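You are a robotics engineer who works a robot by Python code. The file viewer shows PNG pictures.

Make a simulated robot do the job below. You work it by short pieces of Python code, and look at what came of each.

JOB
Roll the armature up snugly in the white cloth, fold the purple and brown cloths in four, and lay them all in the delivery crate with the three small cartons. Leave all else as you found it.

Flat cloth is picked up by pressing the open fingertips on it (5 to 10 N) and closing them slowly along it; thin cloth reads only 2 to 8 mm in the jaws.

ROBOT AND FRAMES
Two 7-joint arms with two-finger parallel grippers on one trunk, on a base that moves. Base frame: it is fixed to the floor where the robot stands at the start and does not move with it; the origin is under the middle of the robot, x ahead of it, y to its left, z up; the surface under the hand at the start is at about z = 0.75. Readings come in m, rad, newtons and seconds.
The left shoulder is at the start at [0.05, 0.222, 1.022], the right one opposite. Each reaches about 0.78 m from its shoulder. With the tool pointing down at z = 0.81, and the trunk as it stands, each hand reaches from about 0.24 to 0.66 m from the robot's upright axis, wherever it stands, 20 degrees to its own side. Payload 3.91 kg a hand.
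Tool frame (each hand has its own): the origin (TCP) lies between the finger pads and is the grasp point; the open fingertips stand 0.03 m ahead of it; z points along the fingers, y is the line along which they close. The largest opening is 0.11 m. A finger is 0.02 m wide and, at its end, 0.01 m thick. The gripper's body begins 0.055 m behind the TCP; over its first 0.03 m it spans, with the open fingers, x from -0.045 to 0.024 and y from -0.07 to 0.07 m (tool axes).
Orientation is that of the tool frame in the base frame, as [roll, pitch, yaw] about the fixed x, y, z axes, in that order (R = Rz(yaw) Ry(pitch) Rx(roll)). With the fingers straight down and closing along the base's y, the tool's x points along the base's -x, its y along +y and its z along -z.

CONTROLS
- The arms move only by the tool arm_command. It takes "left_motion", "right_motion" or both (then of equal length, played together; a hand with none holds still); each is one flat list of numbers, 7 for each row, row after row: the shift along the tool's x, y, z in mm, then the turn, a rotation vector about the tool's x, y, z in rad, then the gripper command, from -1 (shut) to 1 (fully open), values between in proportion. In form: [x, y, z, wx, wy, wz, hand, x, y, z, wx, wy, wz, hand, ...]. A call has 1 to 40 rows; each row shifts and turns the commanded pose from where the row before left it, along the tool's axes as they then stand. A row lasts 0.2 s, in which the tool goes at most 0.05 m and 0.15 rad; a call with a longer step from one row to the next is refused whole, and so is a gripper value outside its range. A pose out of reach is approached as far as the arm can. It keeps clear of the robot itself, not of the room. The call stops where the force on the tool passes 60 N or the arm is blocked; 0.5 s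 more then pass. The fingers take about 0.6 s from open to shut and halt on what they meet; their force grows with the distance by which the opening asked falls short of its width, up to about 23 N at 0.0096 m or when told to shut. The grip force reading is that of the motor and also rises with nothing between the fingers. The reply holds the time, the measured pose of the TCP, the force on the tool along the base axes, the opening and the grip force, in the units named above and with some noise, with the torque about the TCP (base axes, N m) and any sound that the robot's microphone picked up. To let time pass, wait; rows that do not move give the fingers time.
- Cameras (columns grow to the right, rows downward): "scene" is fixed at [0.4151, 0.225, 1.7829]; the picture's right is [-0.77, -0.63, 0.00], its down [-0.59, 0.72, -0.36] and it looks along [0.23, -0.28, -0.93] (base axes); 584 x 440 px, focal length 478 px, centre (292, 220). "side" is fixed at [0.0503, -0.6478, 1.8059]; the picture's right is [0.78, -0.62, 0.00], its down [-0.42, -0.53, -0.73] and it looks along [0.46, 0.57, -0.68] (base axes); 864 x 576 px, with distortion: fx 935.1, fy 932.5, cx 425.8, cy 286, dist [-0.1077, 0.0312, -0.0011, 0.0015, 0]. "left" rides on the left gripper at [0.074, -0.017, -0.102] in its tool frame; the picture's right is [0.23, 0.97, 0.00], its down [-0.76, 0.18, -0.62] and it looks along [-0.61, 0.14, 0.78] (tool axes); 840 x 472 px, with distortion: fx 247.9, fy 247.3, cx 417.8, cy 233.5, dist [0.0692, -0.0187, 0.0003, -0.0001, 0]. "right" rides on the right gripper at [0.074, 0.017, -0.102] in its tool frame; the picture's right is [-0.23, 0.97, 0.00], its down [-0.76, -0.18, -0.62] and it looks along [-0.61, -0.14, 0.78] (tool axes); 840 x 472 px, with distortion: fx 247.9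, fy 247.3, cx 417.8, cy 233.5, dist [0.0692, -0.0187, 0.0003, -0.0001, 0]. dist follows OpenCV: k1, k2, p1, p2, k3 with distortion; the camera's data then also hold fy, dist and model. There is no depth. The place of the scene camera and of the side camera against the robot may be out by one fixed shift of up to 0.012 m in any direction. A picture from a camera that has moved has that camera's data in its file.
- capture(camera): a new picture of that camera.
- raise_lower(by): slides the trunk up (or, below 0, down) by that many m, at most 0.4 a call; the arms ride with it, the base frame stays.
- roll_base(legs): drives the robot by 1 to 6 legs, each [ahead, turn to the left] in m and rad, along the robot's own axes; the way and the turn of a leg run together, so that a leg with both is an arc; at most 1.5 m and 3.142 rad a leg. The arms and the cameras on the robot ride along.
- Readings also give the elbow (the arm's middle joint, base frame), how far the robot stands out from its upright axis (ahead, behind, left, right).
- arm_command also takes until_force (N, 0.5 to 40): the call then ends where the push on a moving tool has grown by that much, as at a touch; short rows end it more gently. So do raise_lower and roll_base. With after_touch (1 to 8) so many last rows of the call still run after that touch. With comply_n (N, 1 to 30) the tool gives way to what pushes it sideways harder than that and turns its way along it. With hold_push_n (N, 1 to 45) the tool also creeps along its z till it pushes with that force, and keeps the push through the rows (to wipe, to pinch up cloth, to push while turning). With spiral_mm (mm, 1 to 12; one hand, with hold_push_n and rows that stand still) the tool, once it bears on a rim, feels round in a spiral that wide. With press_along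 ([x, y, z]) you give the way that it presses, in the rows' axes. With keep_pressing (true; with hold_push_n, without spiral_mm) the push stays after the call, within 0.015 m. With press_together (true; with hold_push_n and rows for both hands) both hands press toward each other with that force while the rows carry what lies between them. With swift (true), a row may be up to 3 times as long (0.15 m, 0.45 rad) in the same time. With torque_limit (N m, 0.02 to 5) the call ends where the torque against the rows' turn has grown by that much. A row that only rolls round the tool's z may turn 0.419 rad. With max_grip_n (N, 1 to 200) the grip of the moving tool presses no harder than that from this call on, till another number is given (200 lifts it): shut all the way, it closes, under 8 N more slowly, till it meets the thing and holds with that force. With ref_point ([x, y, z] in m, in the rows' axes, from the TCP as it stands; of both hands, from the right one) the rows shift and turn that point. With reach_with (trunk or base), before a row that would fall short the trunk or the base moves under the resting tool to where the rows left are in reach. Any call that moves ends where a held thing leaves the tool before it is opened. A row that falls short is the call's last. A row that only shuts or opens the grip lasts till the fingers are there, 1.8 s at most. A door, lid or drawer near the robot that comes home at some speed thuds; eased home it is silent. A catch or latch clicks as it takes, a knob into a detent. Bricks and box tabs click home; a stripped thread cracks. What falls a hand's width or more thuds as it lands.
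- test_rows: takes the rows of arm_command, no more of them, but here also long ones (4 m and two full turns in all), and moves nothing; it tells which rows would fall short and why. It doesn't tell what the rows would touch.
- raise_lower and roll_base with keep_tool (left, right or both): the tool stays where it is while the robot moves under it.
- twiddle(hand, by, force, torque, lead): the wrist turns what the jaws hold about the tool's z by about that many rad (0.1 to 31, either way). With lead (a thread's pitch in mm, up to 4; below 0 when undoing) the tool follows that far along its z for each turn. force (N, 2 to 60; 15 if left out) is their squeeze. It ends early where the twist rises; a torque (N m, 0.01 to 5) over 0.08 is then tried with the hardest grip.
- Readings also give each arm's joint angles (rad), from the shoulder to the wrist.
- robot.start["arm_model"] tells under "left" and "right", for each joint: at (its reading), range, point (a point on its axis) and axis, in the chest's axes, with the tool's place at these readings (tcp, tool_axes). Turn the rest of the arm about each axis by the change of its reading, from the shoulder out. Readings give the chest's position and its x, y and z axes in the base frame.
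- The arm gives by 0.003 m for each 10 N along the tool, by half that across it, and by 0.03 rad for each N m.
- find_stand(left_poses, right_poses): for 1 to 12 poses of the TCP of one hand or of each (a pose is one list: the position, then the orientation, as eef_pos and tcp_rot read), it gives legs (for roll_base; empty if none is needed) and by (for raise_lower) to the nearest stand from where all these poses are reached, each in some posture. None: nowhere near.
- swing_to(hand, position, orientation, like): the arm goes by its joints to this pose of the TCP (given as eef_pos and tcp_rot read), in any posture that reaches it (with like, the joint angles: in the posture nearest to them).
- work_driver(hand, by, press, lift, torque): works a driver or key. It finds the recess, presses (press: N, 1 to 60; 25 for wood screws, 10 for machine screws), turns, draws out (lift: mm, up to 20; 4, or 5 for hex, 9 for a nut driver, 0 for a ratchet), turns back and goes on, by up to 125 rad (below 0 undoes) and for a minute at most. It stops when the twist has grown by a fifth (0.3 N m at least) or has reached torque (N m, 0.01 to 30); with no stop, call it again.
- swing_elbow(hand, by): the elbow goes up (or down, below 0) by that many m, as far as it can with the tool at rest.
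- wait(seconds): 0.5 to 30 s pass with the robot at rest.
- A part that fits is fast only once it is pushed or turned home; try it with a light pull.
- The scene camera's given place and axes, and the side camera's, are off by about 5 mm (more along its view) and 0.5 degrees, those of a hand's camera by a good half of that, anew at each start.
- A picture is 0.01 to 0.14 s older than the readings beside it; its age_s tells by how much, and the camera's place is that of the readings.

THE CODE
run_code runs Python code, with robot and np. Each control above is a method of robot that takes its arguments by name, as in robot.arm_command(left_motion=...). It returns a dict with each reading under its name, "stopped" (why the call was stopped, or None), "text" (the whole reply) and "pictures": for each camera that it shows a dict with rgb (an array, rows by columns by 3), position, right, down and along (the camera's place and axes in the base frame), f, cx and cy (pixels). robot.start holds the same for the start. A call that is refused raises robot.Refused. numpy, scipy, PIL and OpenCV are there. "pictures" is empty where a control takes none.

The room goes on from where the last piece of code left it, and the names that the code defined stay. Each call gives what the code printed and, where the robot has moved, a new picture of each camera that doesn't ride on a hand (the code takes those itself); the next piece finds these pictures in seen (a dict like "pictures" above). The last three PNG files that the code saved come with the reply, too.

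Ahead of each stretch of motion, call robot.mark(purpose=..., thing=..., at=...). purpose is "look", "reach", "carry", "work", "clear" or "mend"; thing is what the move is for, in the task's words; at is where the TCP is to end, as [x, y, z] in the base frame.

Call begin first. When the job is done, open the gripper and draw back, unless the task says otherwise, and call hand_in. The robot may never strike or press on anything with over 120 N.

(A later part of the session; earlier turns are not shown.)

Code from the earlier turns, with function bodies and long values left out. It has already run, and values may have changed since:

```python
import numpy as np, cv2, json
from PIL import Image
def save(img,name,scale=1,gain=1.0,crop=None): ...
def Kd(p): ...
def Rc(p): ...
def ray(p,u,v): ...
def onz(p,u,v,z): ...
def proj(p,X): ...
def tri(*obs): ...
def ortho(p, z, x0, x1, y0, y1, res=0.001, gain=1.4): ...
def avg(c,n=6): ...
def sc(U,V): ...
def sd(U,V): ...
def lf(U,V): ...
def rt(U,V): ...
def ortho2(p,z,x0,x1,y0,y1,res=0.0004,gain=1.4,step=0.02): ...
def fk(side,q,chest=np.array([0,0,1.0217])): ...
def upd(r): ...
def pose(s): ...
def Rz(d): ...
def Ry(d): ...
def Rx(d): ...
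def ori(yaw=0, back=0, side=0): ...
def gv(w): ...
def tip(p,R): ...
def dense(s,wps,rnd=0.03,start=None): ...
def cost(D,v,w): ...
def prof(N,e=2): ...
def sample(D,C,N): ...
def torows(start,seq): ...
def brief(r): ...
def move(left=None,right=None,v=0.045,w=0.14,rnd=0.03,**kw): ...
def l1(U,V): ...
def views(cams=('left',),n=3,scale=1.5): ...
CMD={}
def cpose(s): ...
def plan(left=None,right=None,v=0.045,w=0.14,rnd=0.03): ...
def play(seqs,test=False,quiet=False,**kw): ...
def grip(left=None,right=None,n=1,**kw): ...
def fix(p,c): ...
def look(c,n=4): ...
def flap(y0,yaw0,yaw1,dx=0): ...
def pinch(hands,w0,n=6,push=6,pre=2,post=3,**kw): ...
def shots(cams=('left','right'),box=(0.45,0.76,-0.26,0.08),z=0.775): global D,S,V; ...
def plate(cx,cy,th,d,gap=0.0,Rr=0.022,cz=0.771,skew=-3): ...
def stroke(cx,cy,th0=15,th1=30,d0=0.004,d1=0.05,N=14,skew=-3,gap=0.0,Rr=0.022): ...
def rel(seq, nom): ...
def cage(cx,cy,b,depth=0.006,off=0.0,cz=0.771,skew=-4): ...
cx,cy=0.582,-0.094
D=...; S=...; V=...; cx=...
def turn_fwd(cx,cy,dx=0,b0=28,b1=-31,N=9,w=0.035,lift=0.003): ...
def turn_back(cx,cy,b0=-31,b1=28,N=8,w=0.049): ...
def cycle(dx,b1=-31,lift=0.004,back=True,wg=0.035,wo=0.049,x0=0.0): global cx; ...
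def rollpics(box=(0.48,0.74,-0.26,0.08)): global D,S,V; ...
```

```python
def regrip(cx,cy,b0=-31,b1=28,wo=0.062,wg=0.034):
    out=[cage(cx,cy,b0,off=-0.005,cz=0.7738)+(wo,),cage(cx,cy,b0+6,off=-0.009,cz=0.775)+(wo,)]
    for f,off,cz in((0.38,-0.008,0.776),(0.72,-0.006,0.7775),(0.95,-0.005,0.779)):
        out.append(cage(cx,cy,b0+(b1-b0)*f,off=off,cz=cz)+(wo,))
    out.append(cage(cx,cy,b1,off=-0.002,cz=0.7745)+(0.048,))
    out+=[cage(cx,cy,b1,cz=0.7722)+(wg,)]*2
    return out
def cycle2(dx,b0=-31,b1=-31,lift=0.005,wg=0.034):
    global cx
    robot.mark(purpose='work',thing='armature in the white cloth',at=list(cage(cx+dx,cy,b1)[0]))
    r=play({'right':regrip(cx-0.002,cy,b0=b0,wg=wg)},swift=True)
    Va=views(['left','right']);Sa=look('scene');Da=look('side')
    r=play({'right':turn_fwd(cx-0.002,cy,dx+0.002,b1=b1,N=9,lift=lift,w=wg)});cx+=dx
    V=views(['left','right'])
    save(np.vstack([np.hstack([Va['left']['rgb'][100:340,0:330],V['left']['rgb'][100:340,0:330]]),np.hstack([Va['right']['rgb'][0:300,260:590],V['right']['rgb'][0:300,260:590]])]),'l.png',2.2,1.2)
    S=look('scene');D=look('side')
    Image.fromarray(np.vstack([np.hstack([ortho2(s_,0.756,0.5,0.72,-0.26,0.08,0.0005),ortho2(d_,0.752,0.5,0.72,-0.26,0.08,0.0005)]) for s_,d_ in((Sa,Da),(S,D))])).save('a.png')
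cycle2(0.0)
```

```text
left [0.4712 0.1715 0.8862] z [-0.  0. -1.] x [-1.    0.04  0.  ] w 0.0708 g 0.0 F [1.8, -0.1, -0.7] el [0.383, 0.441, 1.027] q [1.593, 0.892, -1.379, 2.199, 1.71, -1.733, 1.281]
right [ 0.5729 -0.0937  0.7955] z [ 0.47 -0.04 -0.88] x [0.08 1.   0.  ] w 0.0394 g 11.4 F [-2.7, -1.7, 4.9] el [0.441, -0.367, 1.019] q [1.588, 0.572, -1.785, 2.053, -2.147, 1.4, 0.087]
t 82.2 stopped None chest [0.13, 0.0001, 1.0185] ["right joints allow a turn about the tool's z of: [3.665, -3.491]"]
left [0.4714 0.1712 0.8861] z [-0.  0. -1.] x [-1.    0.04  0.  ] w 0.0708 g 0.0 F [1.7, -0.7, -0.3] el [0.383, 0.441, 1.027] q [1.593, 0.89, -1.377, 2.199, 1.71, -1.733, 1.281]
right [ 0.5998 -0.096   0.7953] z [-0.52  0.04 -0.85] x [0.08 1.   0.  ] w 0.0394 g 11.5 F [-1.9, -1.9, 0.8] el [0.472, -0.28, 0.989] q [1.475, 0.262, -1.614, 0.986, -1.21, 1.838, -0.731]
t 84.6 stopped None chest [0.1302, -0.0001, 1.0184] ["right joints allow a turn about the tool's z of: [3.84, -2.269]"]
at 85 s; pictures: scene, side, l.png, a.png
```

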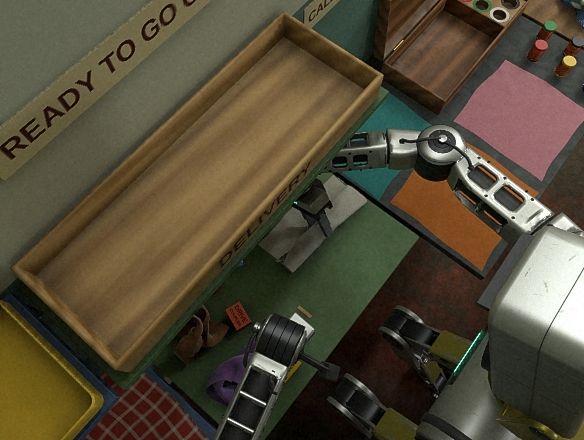

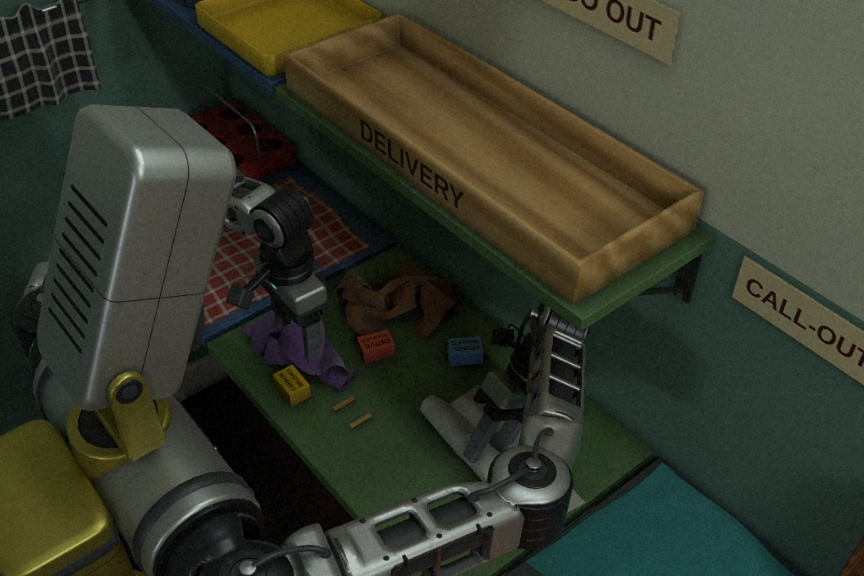

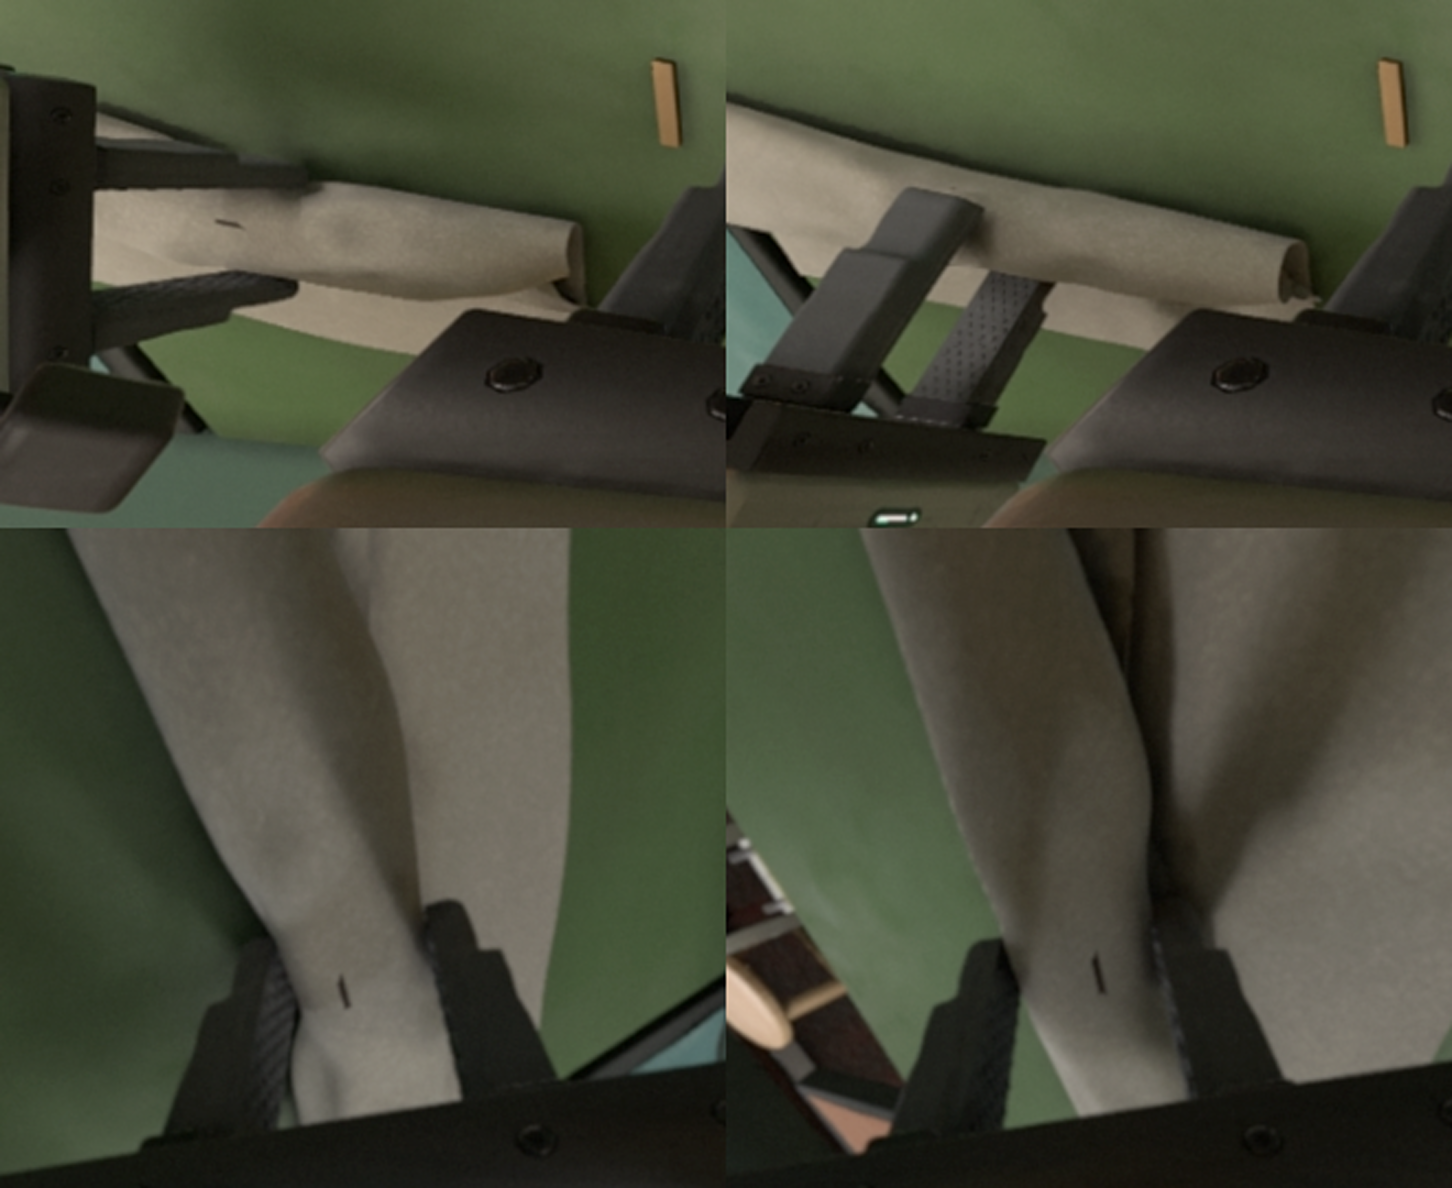

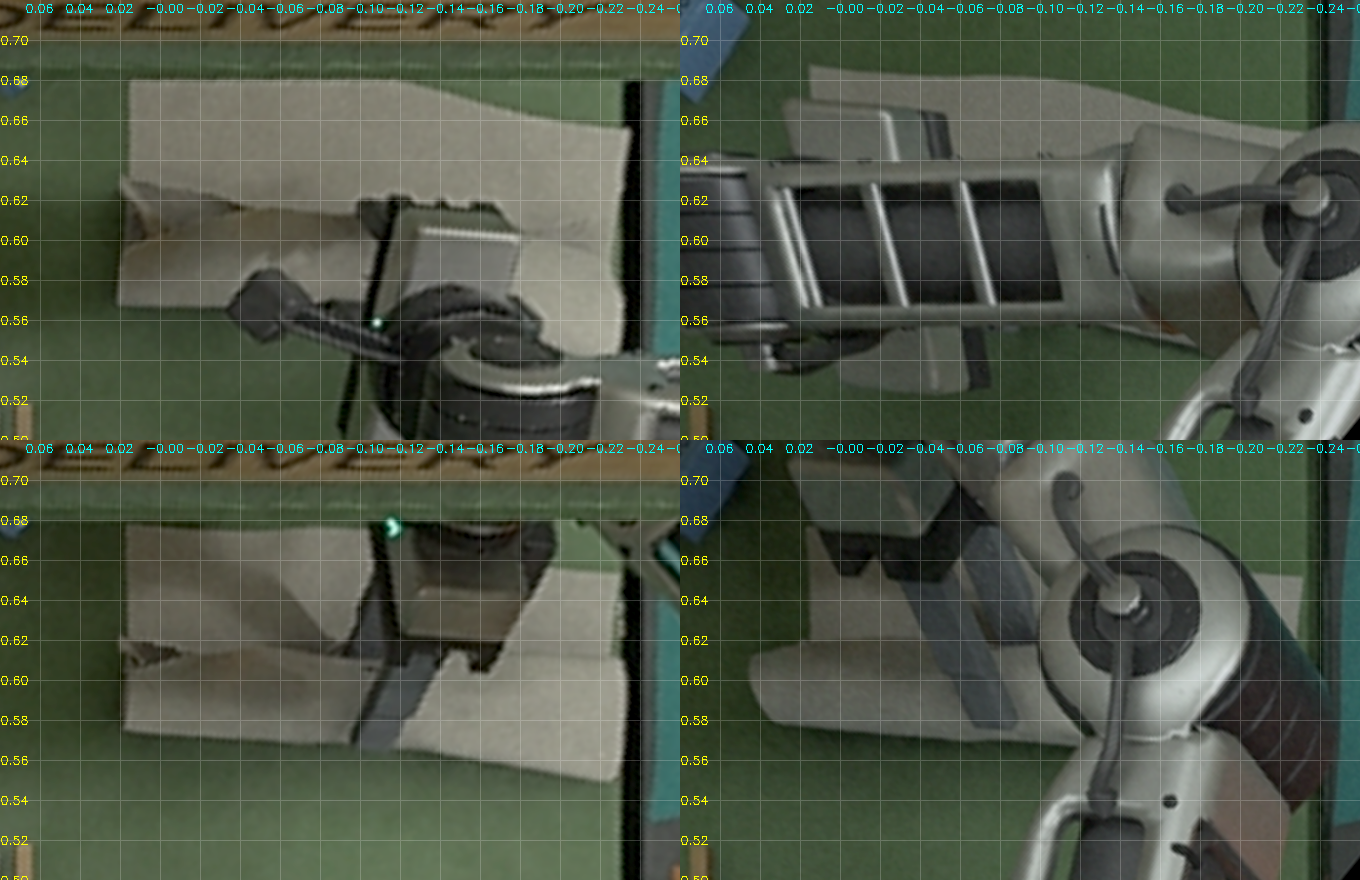

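```python
robot.mark(purpose='work',thing='armature in the white cloth',at=list(cage(0.565,-0.072,-5)[0]))
sq=[]
for f in prof(9)[0]:
    sq.append(cage(0.59-0.027*f,-0.094+0.022*f,-31+26*f,cz=0.7733+0.007*np.sin(np.pi*f)-0.0015*f,skew=-4+4*f)+(0.034,))
r=play({'right':sq},quiet=True)
p,R=cpose('right')
robot.mark(purpose='reach',thing='white cloth',at=[0.63,-0.18,0.815])
r=play({'right':[(p,R,0.07)]*2},quiet=True)
Rw=[(p+[0,0,0.055],),([0.615,-0.175,0.835],ori(-45),0.044)]
Lw=[([0.57,0.09,0.87],ori(25),0.05),([0.63,0.025,0.835],ori(45),0.044)]
sq=plan(Lw,Rw,v=0.04,rnd=0.02)
t=play(sq,test=True)
assert 'every row' in t['text']
r=play(sq)
shots(box=(0.46,0.74,-0.26,0.08),z=0.756)
Image.fromarray(np.vstack([ortho2(V['left'],0.752,0.5,0.72,-0.26,0.08,0.0004),ortho2(V['right'],0.752,0.5,0.72,-0.26,0.08,0.0004)])).save('b.png')
```

```text
9 rows: every row is in reach
left [0.6307 0.0257 0.8308] z [ 0.  0. -1.] x [-0.71 -0.71 -0.  ] w 0.0429 g 0.1 F [0.9, 0.8, -1.2] el [0.475, 0.268, 1.009] q [1.536, 0.222, -1.508, 1.295, 1.52, -1.616, 1.857]
right [ 0.6119 -0.1769  0.834 ] z [-0. -0. -1.] x [-0.7   0.71 -0.  ] w 0.0452 g 0.1 F [0.4, 0.0, -2.1] el [0.423, -0.395, 1.029] q [1.618, 0.684, -1.618, 1.613, -1.534, 1.553, -1.424]
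t 90.2 stopped None chest [0.1304, 0.0, 1.0181] ["left joints allow a turn about the tool's z of: [4.712, -1.047]", "right joints allow a turn about the tool's z of: [4.363, -1.571]"]
at 90 s; pictures: scene, side, l.png, a.png, b.png
```

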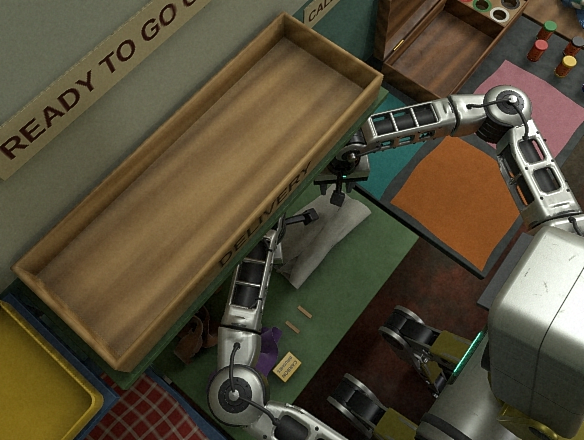

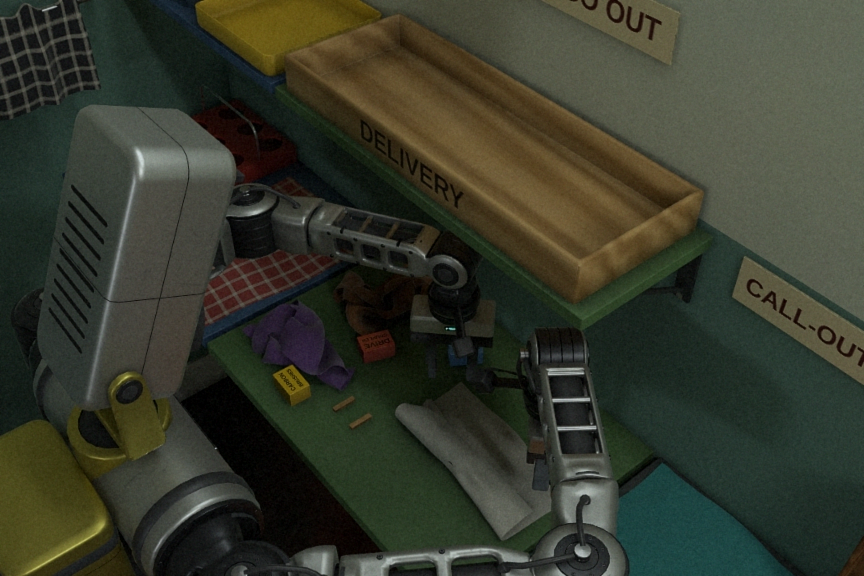

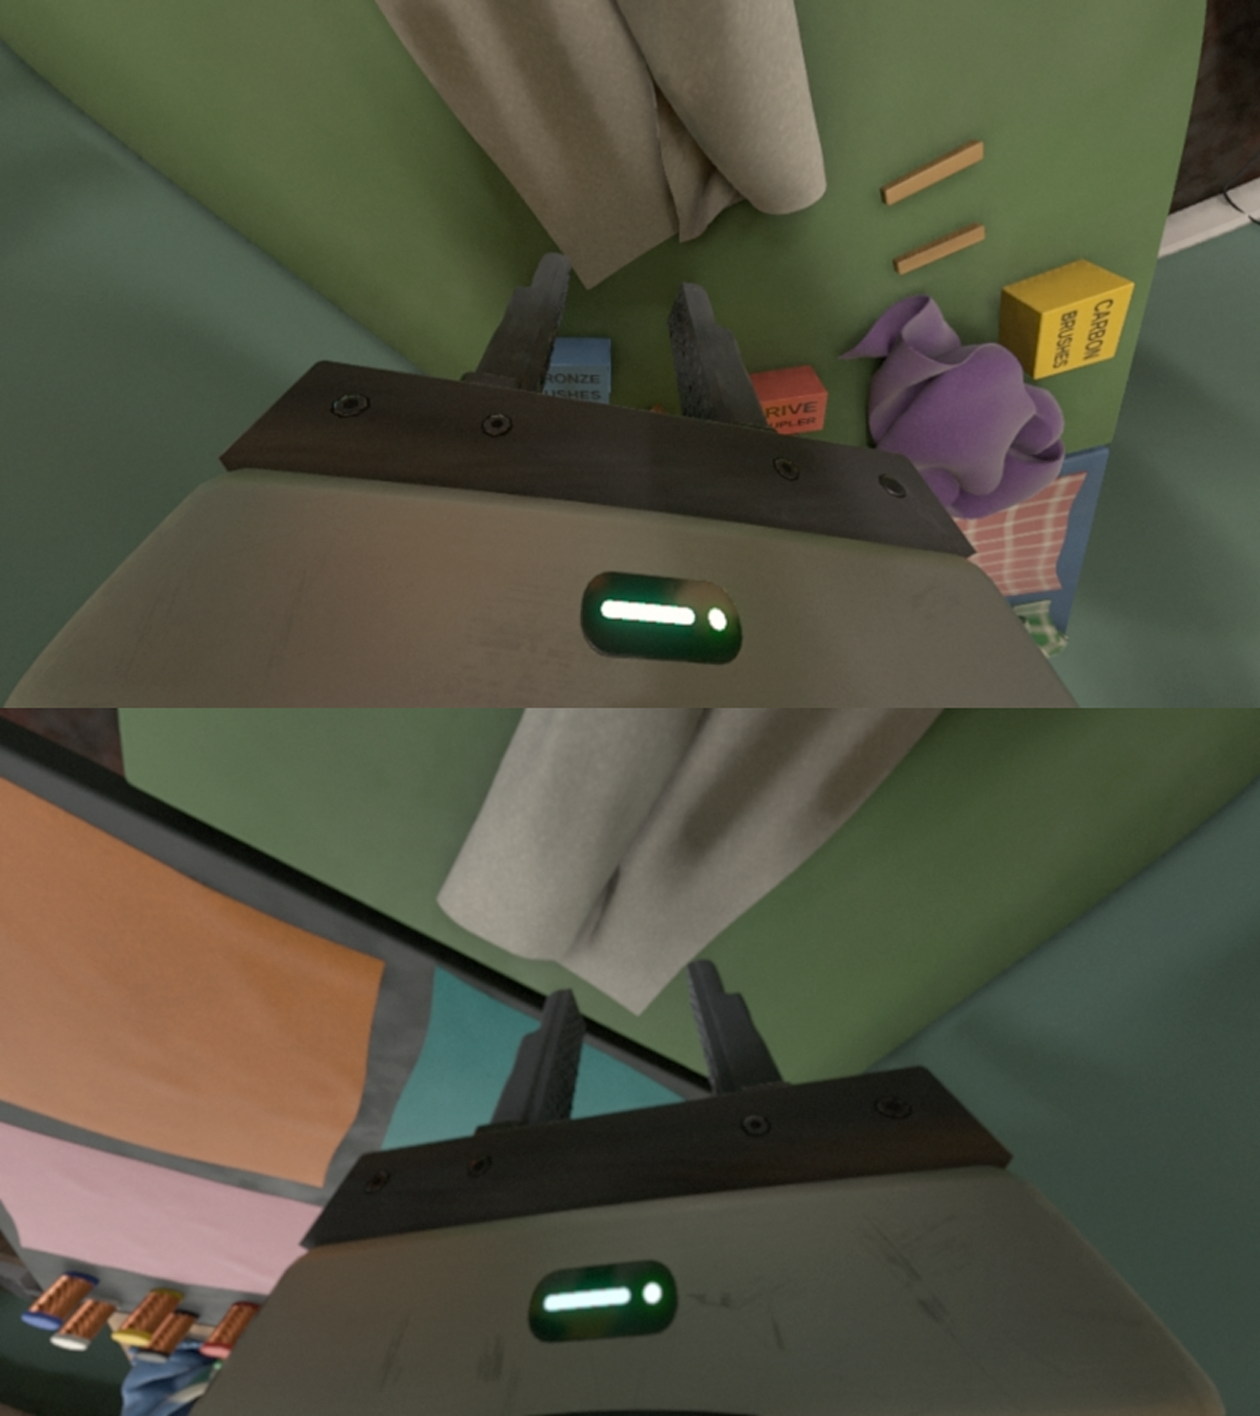

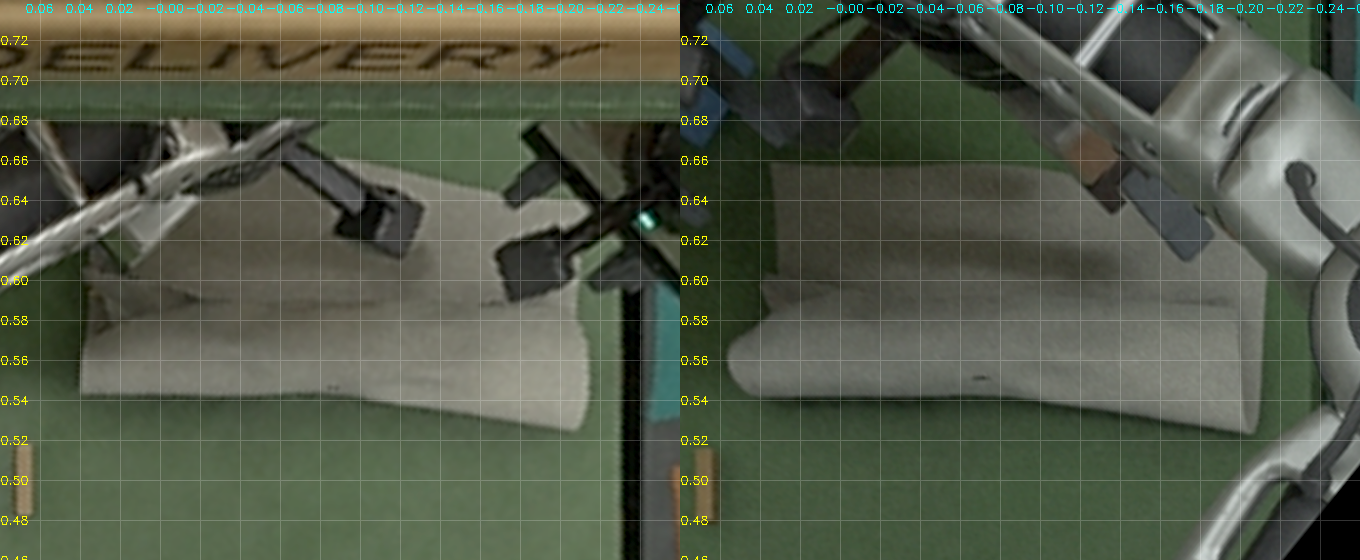

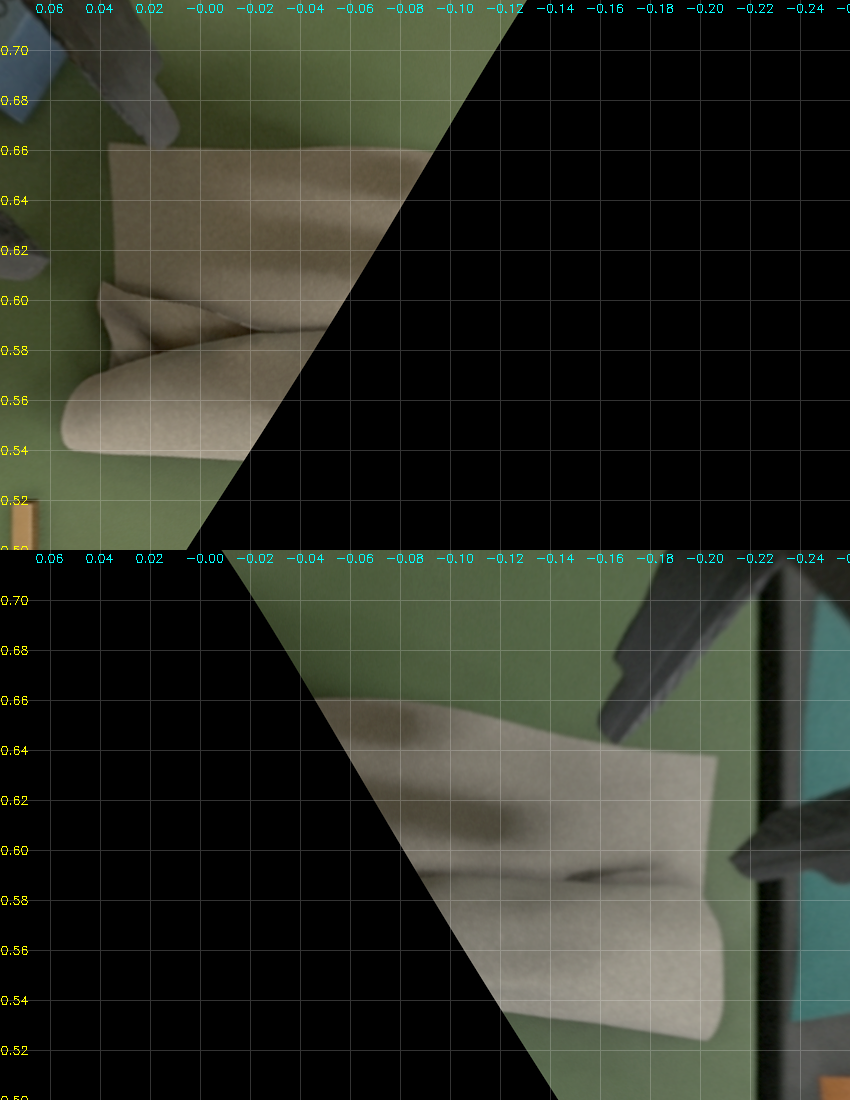

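```python
def pinch(hands,w0,n=6,push=6,pre=1,shift=None,ease=0.0025):
    seqs={}
    for s in hands:
        p,R=cpose(s);w=w0[s] if isinstance(w0,dict) else w0;d=np.array((shift or {}).get(s,[0,0,0]),float)
        seqs[s]=[(p,R,w)]*pre+[(p+d*(i+1)/n,R,w*(1-(i+1)/n)) for i in range(n)]+[(p+d,R,0.0)]
    r=play(seqs,hold_push_n=push)
    seqs={}
    for s in hands:
        p,R=pose(s);seqs[s]=[(p+[0,0,ease*f],R,0.0) for f in(0.5,1,1)]
    r=play(seqs)
    for s in hands:CMD.pop(s,None)
    return r
CMD.clear()
cl=np.array([0.6387,0.0127,0.7825]);cr=np.array([0.617,-0.1816,0.7825])
robot.mark(purpose='reach',thing='white cloth',at=list(cl))
r=move(left=[(cl+[0,0,0.02],ori(45),0.04),(cl,)],right=[(cr+[0,0,0.02],ori(-51),0.04),(cr,)],v=0.018,rnd=0.01)
robot.mark(purpose='work',thing='white cloth',at=list(cl))
r=pinch(['left','right'],0.04,shift={'left':[0,-0.004,0],'right':[0,0.004,0]})
shots(box=(0.46,0.74,-0.26,0.08),z=0.756)
```

```text
left [0.6391 0.0125 0.7821] z [-0.01 -0.   -1.  ] x [-0.71 -0.71  0.01] w 0.04 g 0.1 F [-0.3, -1.4, -1.0] el [0.475, 0.25, 0.983] q [1.45, 0.159, -1.538, 1.19, 1.463, -1.541, 1.815]
right [ 0.617  -0.1813  0.782 ] z [-0. -0. -1.] x [-0.63  0.78  0.  ] w 0.0391 g 0.0 F [-0.8, 0.4, 0.7] el [0.424, -0.393, 1.005] q [1.525, 0.677, -1.656, 1.576, -1.606, 1.459, -1.346]
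t 91.7 stopped None chest [0.1304, 0.0, 1.0181] ["left joints allow a turn about the tool's z of: [4.712, -1.222]", "right joints allow a turn about the tool's z of: [4.363, -1.571]"]
left [0.6387 0.0081 0.7817] z [ 0. -0. -1.] x [-0.71 -0.7   0.  ] w 0.0017 g 20.4 F [-1.0, 2.8, 4.8] el [0.475, 0.247, 0.982] q [1.447, 0.15, -1.536, 1.19, 1.45, -1.534, 1.822]
right [ 0.617  -0.1775  0.7813] z [-0. -0. -1.] x [-0.63  0.78 -0.  ] w 0.002 g 20.4 F [-2.3, -0.6, 5.6] el [0.427, -0.39, 1.005] q [1.522, 0.665, -1.656, 1.571, -1.611, 1.461, -1.34]
t 94.4 stopped None chest [0.1295, 0.0001, 1.0181] ["left joints allow a turn about the tool's z of: [4.712, -1.222]", "right joints allow a turn about the tool's z of: [4.363, -1.571]"]
left [0.6387 0.008  0.7818] z [ 0. -0. -1.] x [-0.71 -0.7   0.  ] w 0.0017 g 20.2 F [-0.8, 2.7, 1.5] el [0.476, 0.247, 0.982] q [1.449, 0.15, -1.536, 1.19, 1.45, -1.536, 1.822]
right [ 0.617  -0.1774  0.7814] z [-0.   -0.01 -1.  ] x [-0.63  0.78 -0.  ] w 0.002 g 20.3 F [-2.0, -0.5, 2.3] el [0.427, -0.39, 1.005] q [1.524, 0.665, -1.656, 1.573, -1.609, 1.463, -1.339]
t 95.1 stopped None chest [0.13, 0.0001, 1.018] ["left joints allow a turn about the tool's z of: [4.712, -1.222]", "right joints allow a turn about the tool's z of: [4.363, -1.571]"]
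at 95 s; pictures: scene, side, l.png, a.png
```

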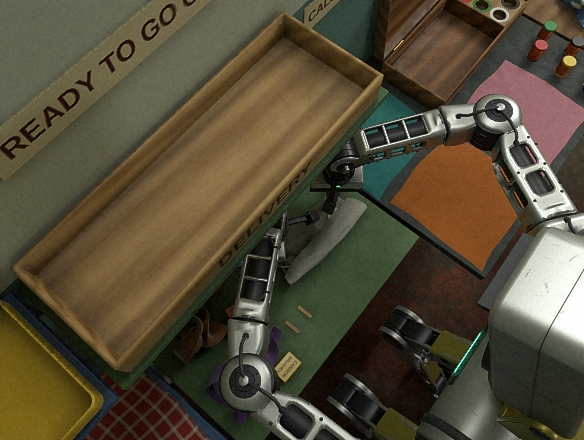

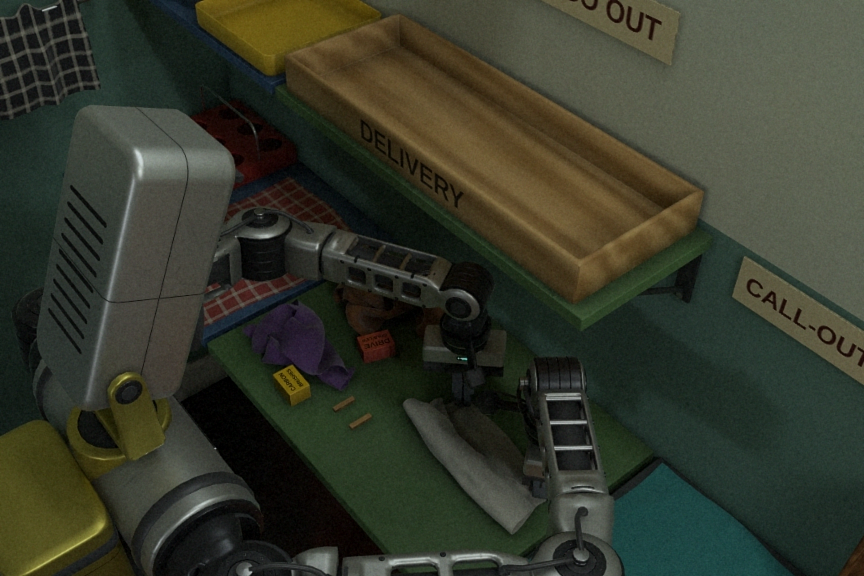

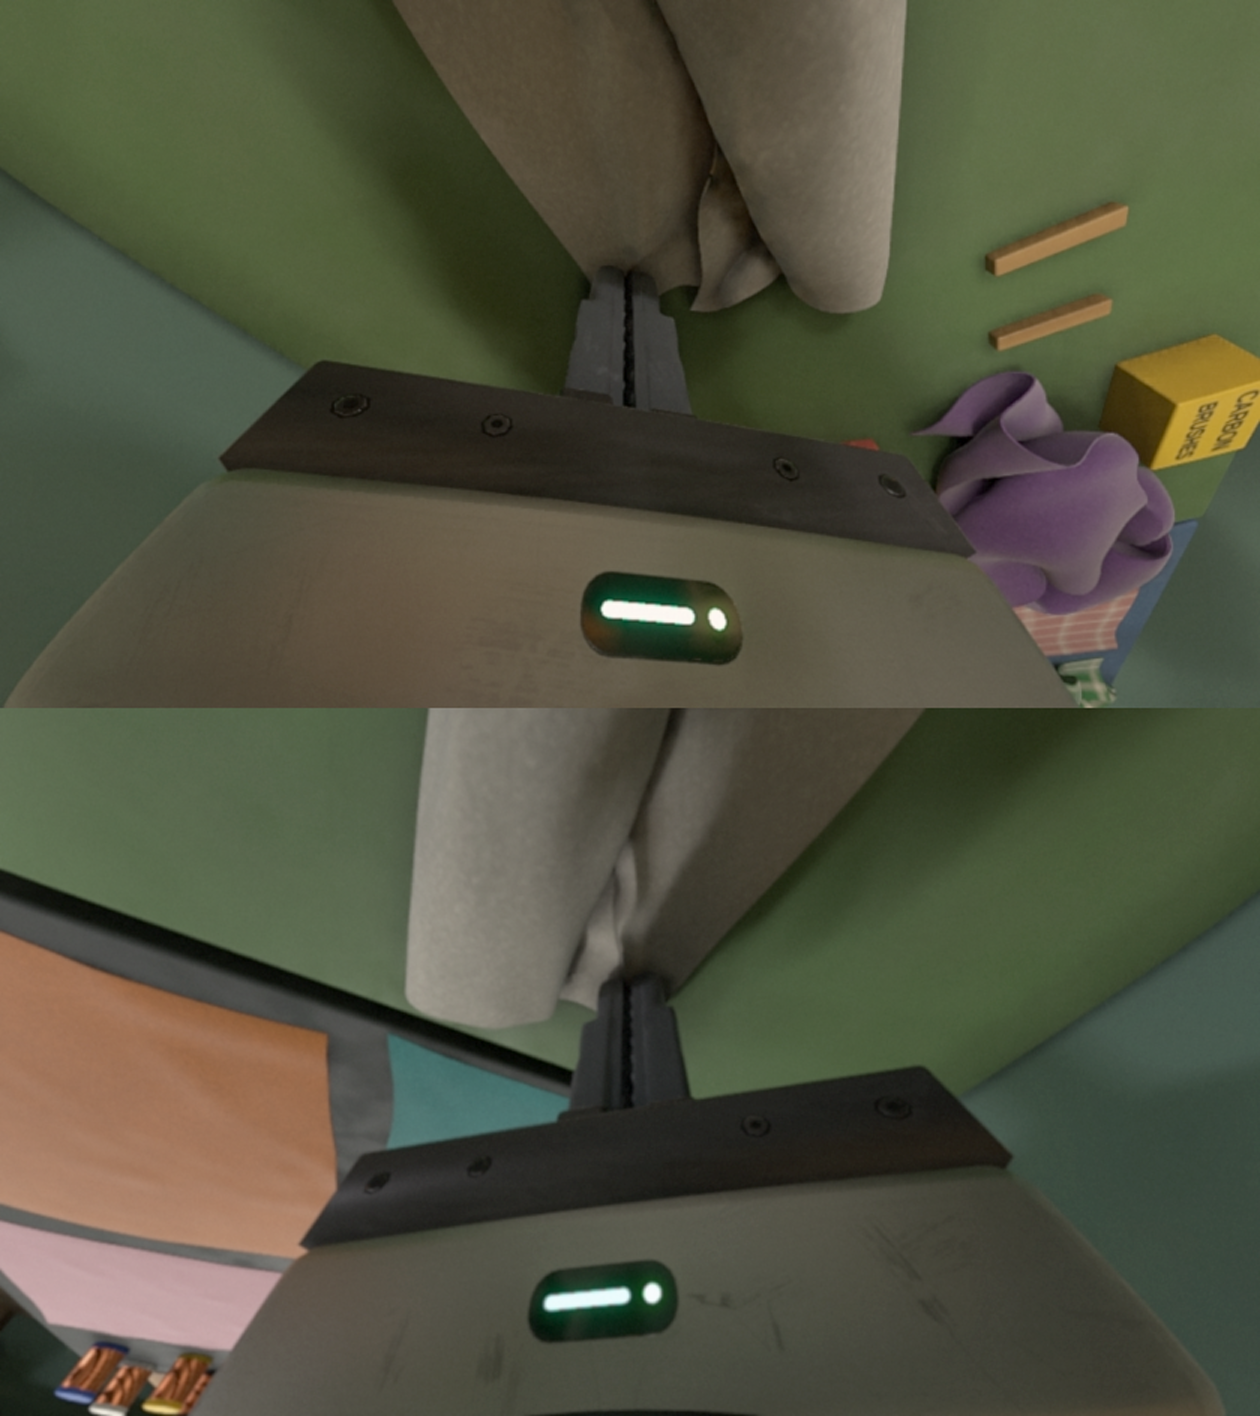

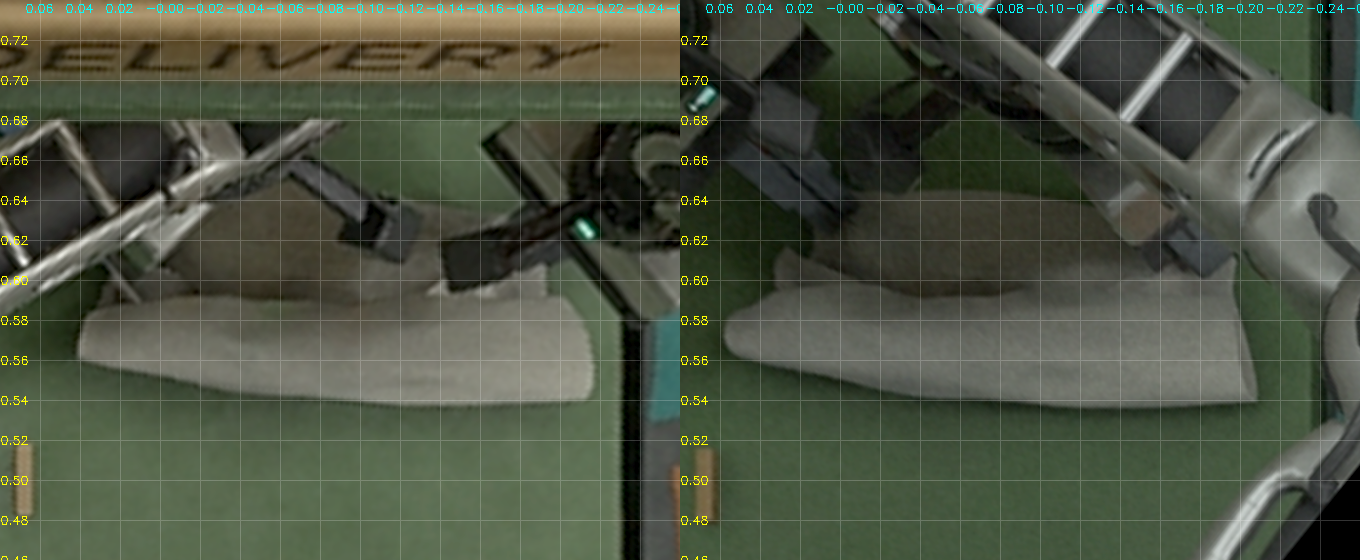

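```python
def over(y0,yaw,x0):
    pts=[(x0-0.008,0.778,3),(0.605+(x0-0.628)*0.5,0.803,12),(0.57,0.813,24),(0.538,0.803,36),(0.518,0.775,45)]
    out=[]
    for x,z,b in pts:
        R=ori(yaw,b);out.append((tip([x,y0,z],R),R,0.0))
    return out
L=over(0.008,45,0.639);Rr=over(-0.177,-51,0.617)
sq=plan(L,Rr,v=0.015,w=0.09,rnd=0.012)
t=play(sq,test=True)
assert 'every row' in t['text']
robot.mark(purpose='work',thing='white cloth',at=list(L[-1][0]))
r=play(sq)
shots(box=(0.44,0.7,-0.26,0.08),z=0.765)
save(D['rgb'],'b.png',3,1.5,(330,330,660,576))
```

```text
15 rows: right hand would fall short: row 13, 14 (row 13: joint 4 at its end (1 is at the shoulder); short by 0.007 m and 0.035 rad; the last pose is in reach with the trunk moved by 0.05 m; with reach_with the robot looks for a place from which the rows are in reach)
Traceback (most recent call last):
  File "code39", line 11, in <module>
    assert 'every row' in t['text']
           ^^^^^^^^^^^^^^^^^^^^^^^^
AssertionError
at 95 s; pictures: scene, side
```

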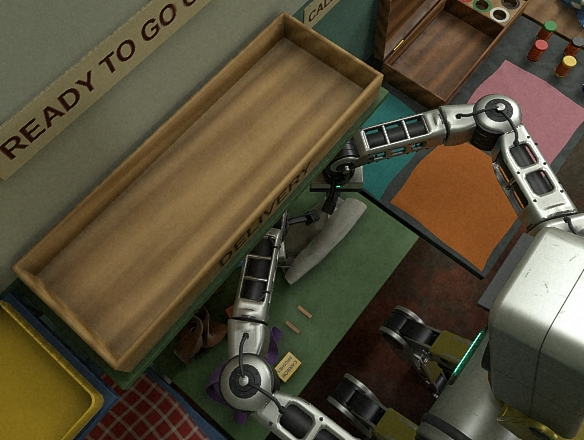

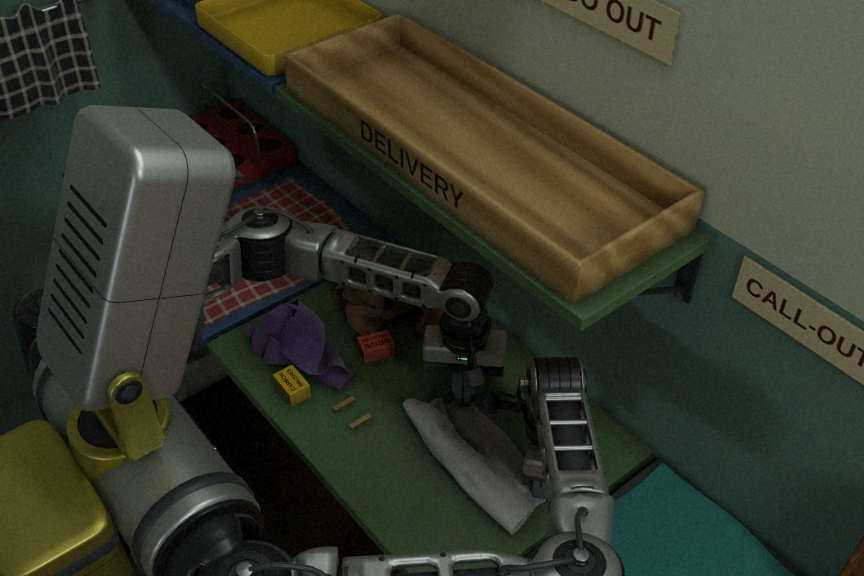

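```python
def over(y0,yaw,x0):
    pts=[(x0-0.008,0.778,3),(0.605+(x0-0.628)*0.5,0.803,11),(0.57,0.813,21),(0.538,0.803,30),(0.518,0.775,36)]
    out=[]
    for x,z,b in pts:
        R=ori(yaw,b);out.append((tip([x,y0,z],R),R,0.0))
    return out
L=over(0.008,45,0.639);Rr=over(-0.177,-51,0.617)
sq=plan(L,Rr,v=0.015,w=0.09,rnd=0.012)
t=play(sq,test=True)
assert 'every row' in t['text']
robot.mark(purpose='work',thing='white cloth',at=list(L[-1][0]))
r=play(sq)
shots(box=(0.44,0.7,-0.26,0.08),z=0.765)
save(D['rgb'],'b.png',3,1.5,(330,330,660,576))
```

```text
14 rows: every row is in reach
left [0.5002 0.0082 0.798 ] z [ 0.58  0.   -0.81] x [-0.58 -0.7  -0.42] w 0.0017 g 20.0 F [1.5, -0.3, -1.7] el [0.472, 0.282, 0.993] q [1.501, 0.267, -1.759, 2.178, 0.819, -1.67, 2.719]
right [ 0.5    -0.1765  0.7984] z [ 0.59  0.01 -0.81] x [-0.51  0.78 -0.36] w 0.002 g 19.8 F [2.8, -1.0, -1.1] el [0.358, -0.461, 0.996] q [1.477, 0.995, -1.794, 2.501, -2.484, 1.431, -0.623]
t 98.4 stopped None chest [0.1304, -0.0, 1.0178] ["left joints allow a turn about the tool's z of: [5.061, -0.698]", "right joints allow a turn about the tool's z of: [4.363, -2.793]"]
at 98 s; pictures: scene, side, l.png, a.png, b.png
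```

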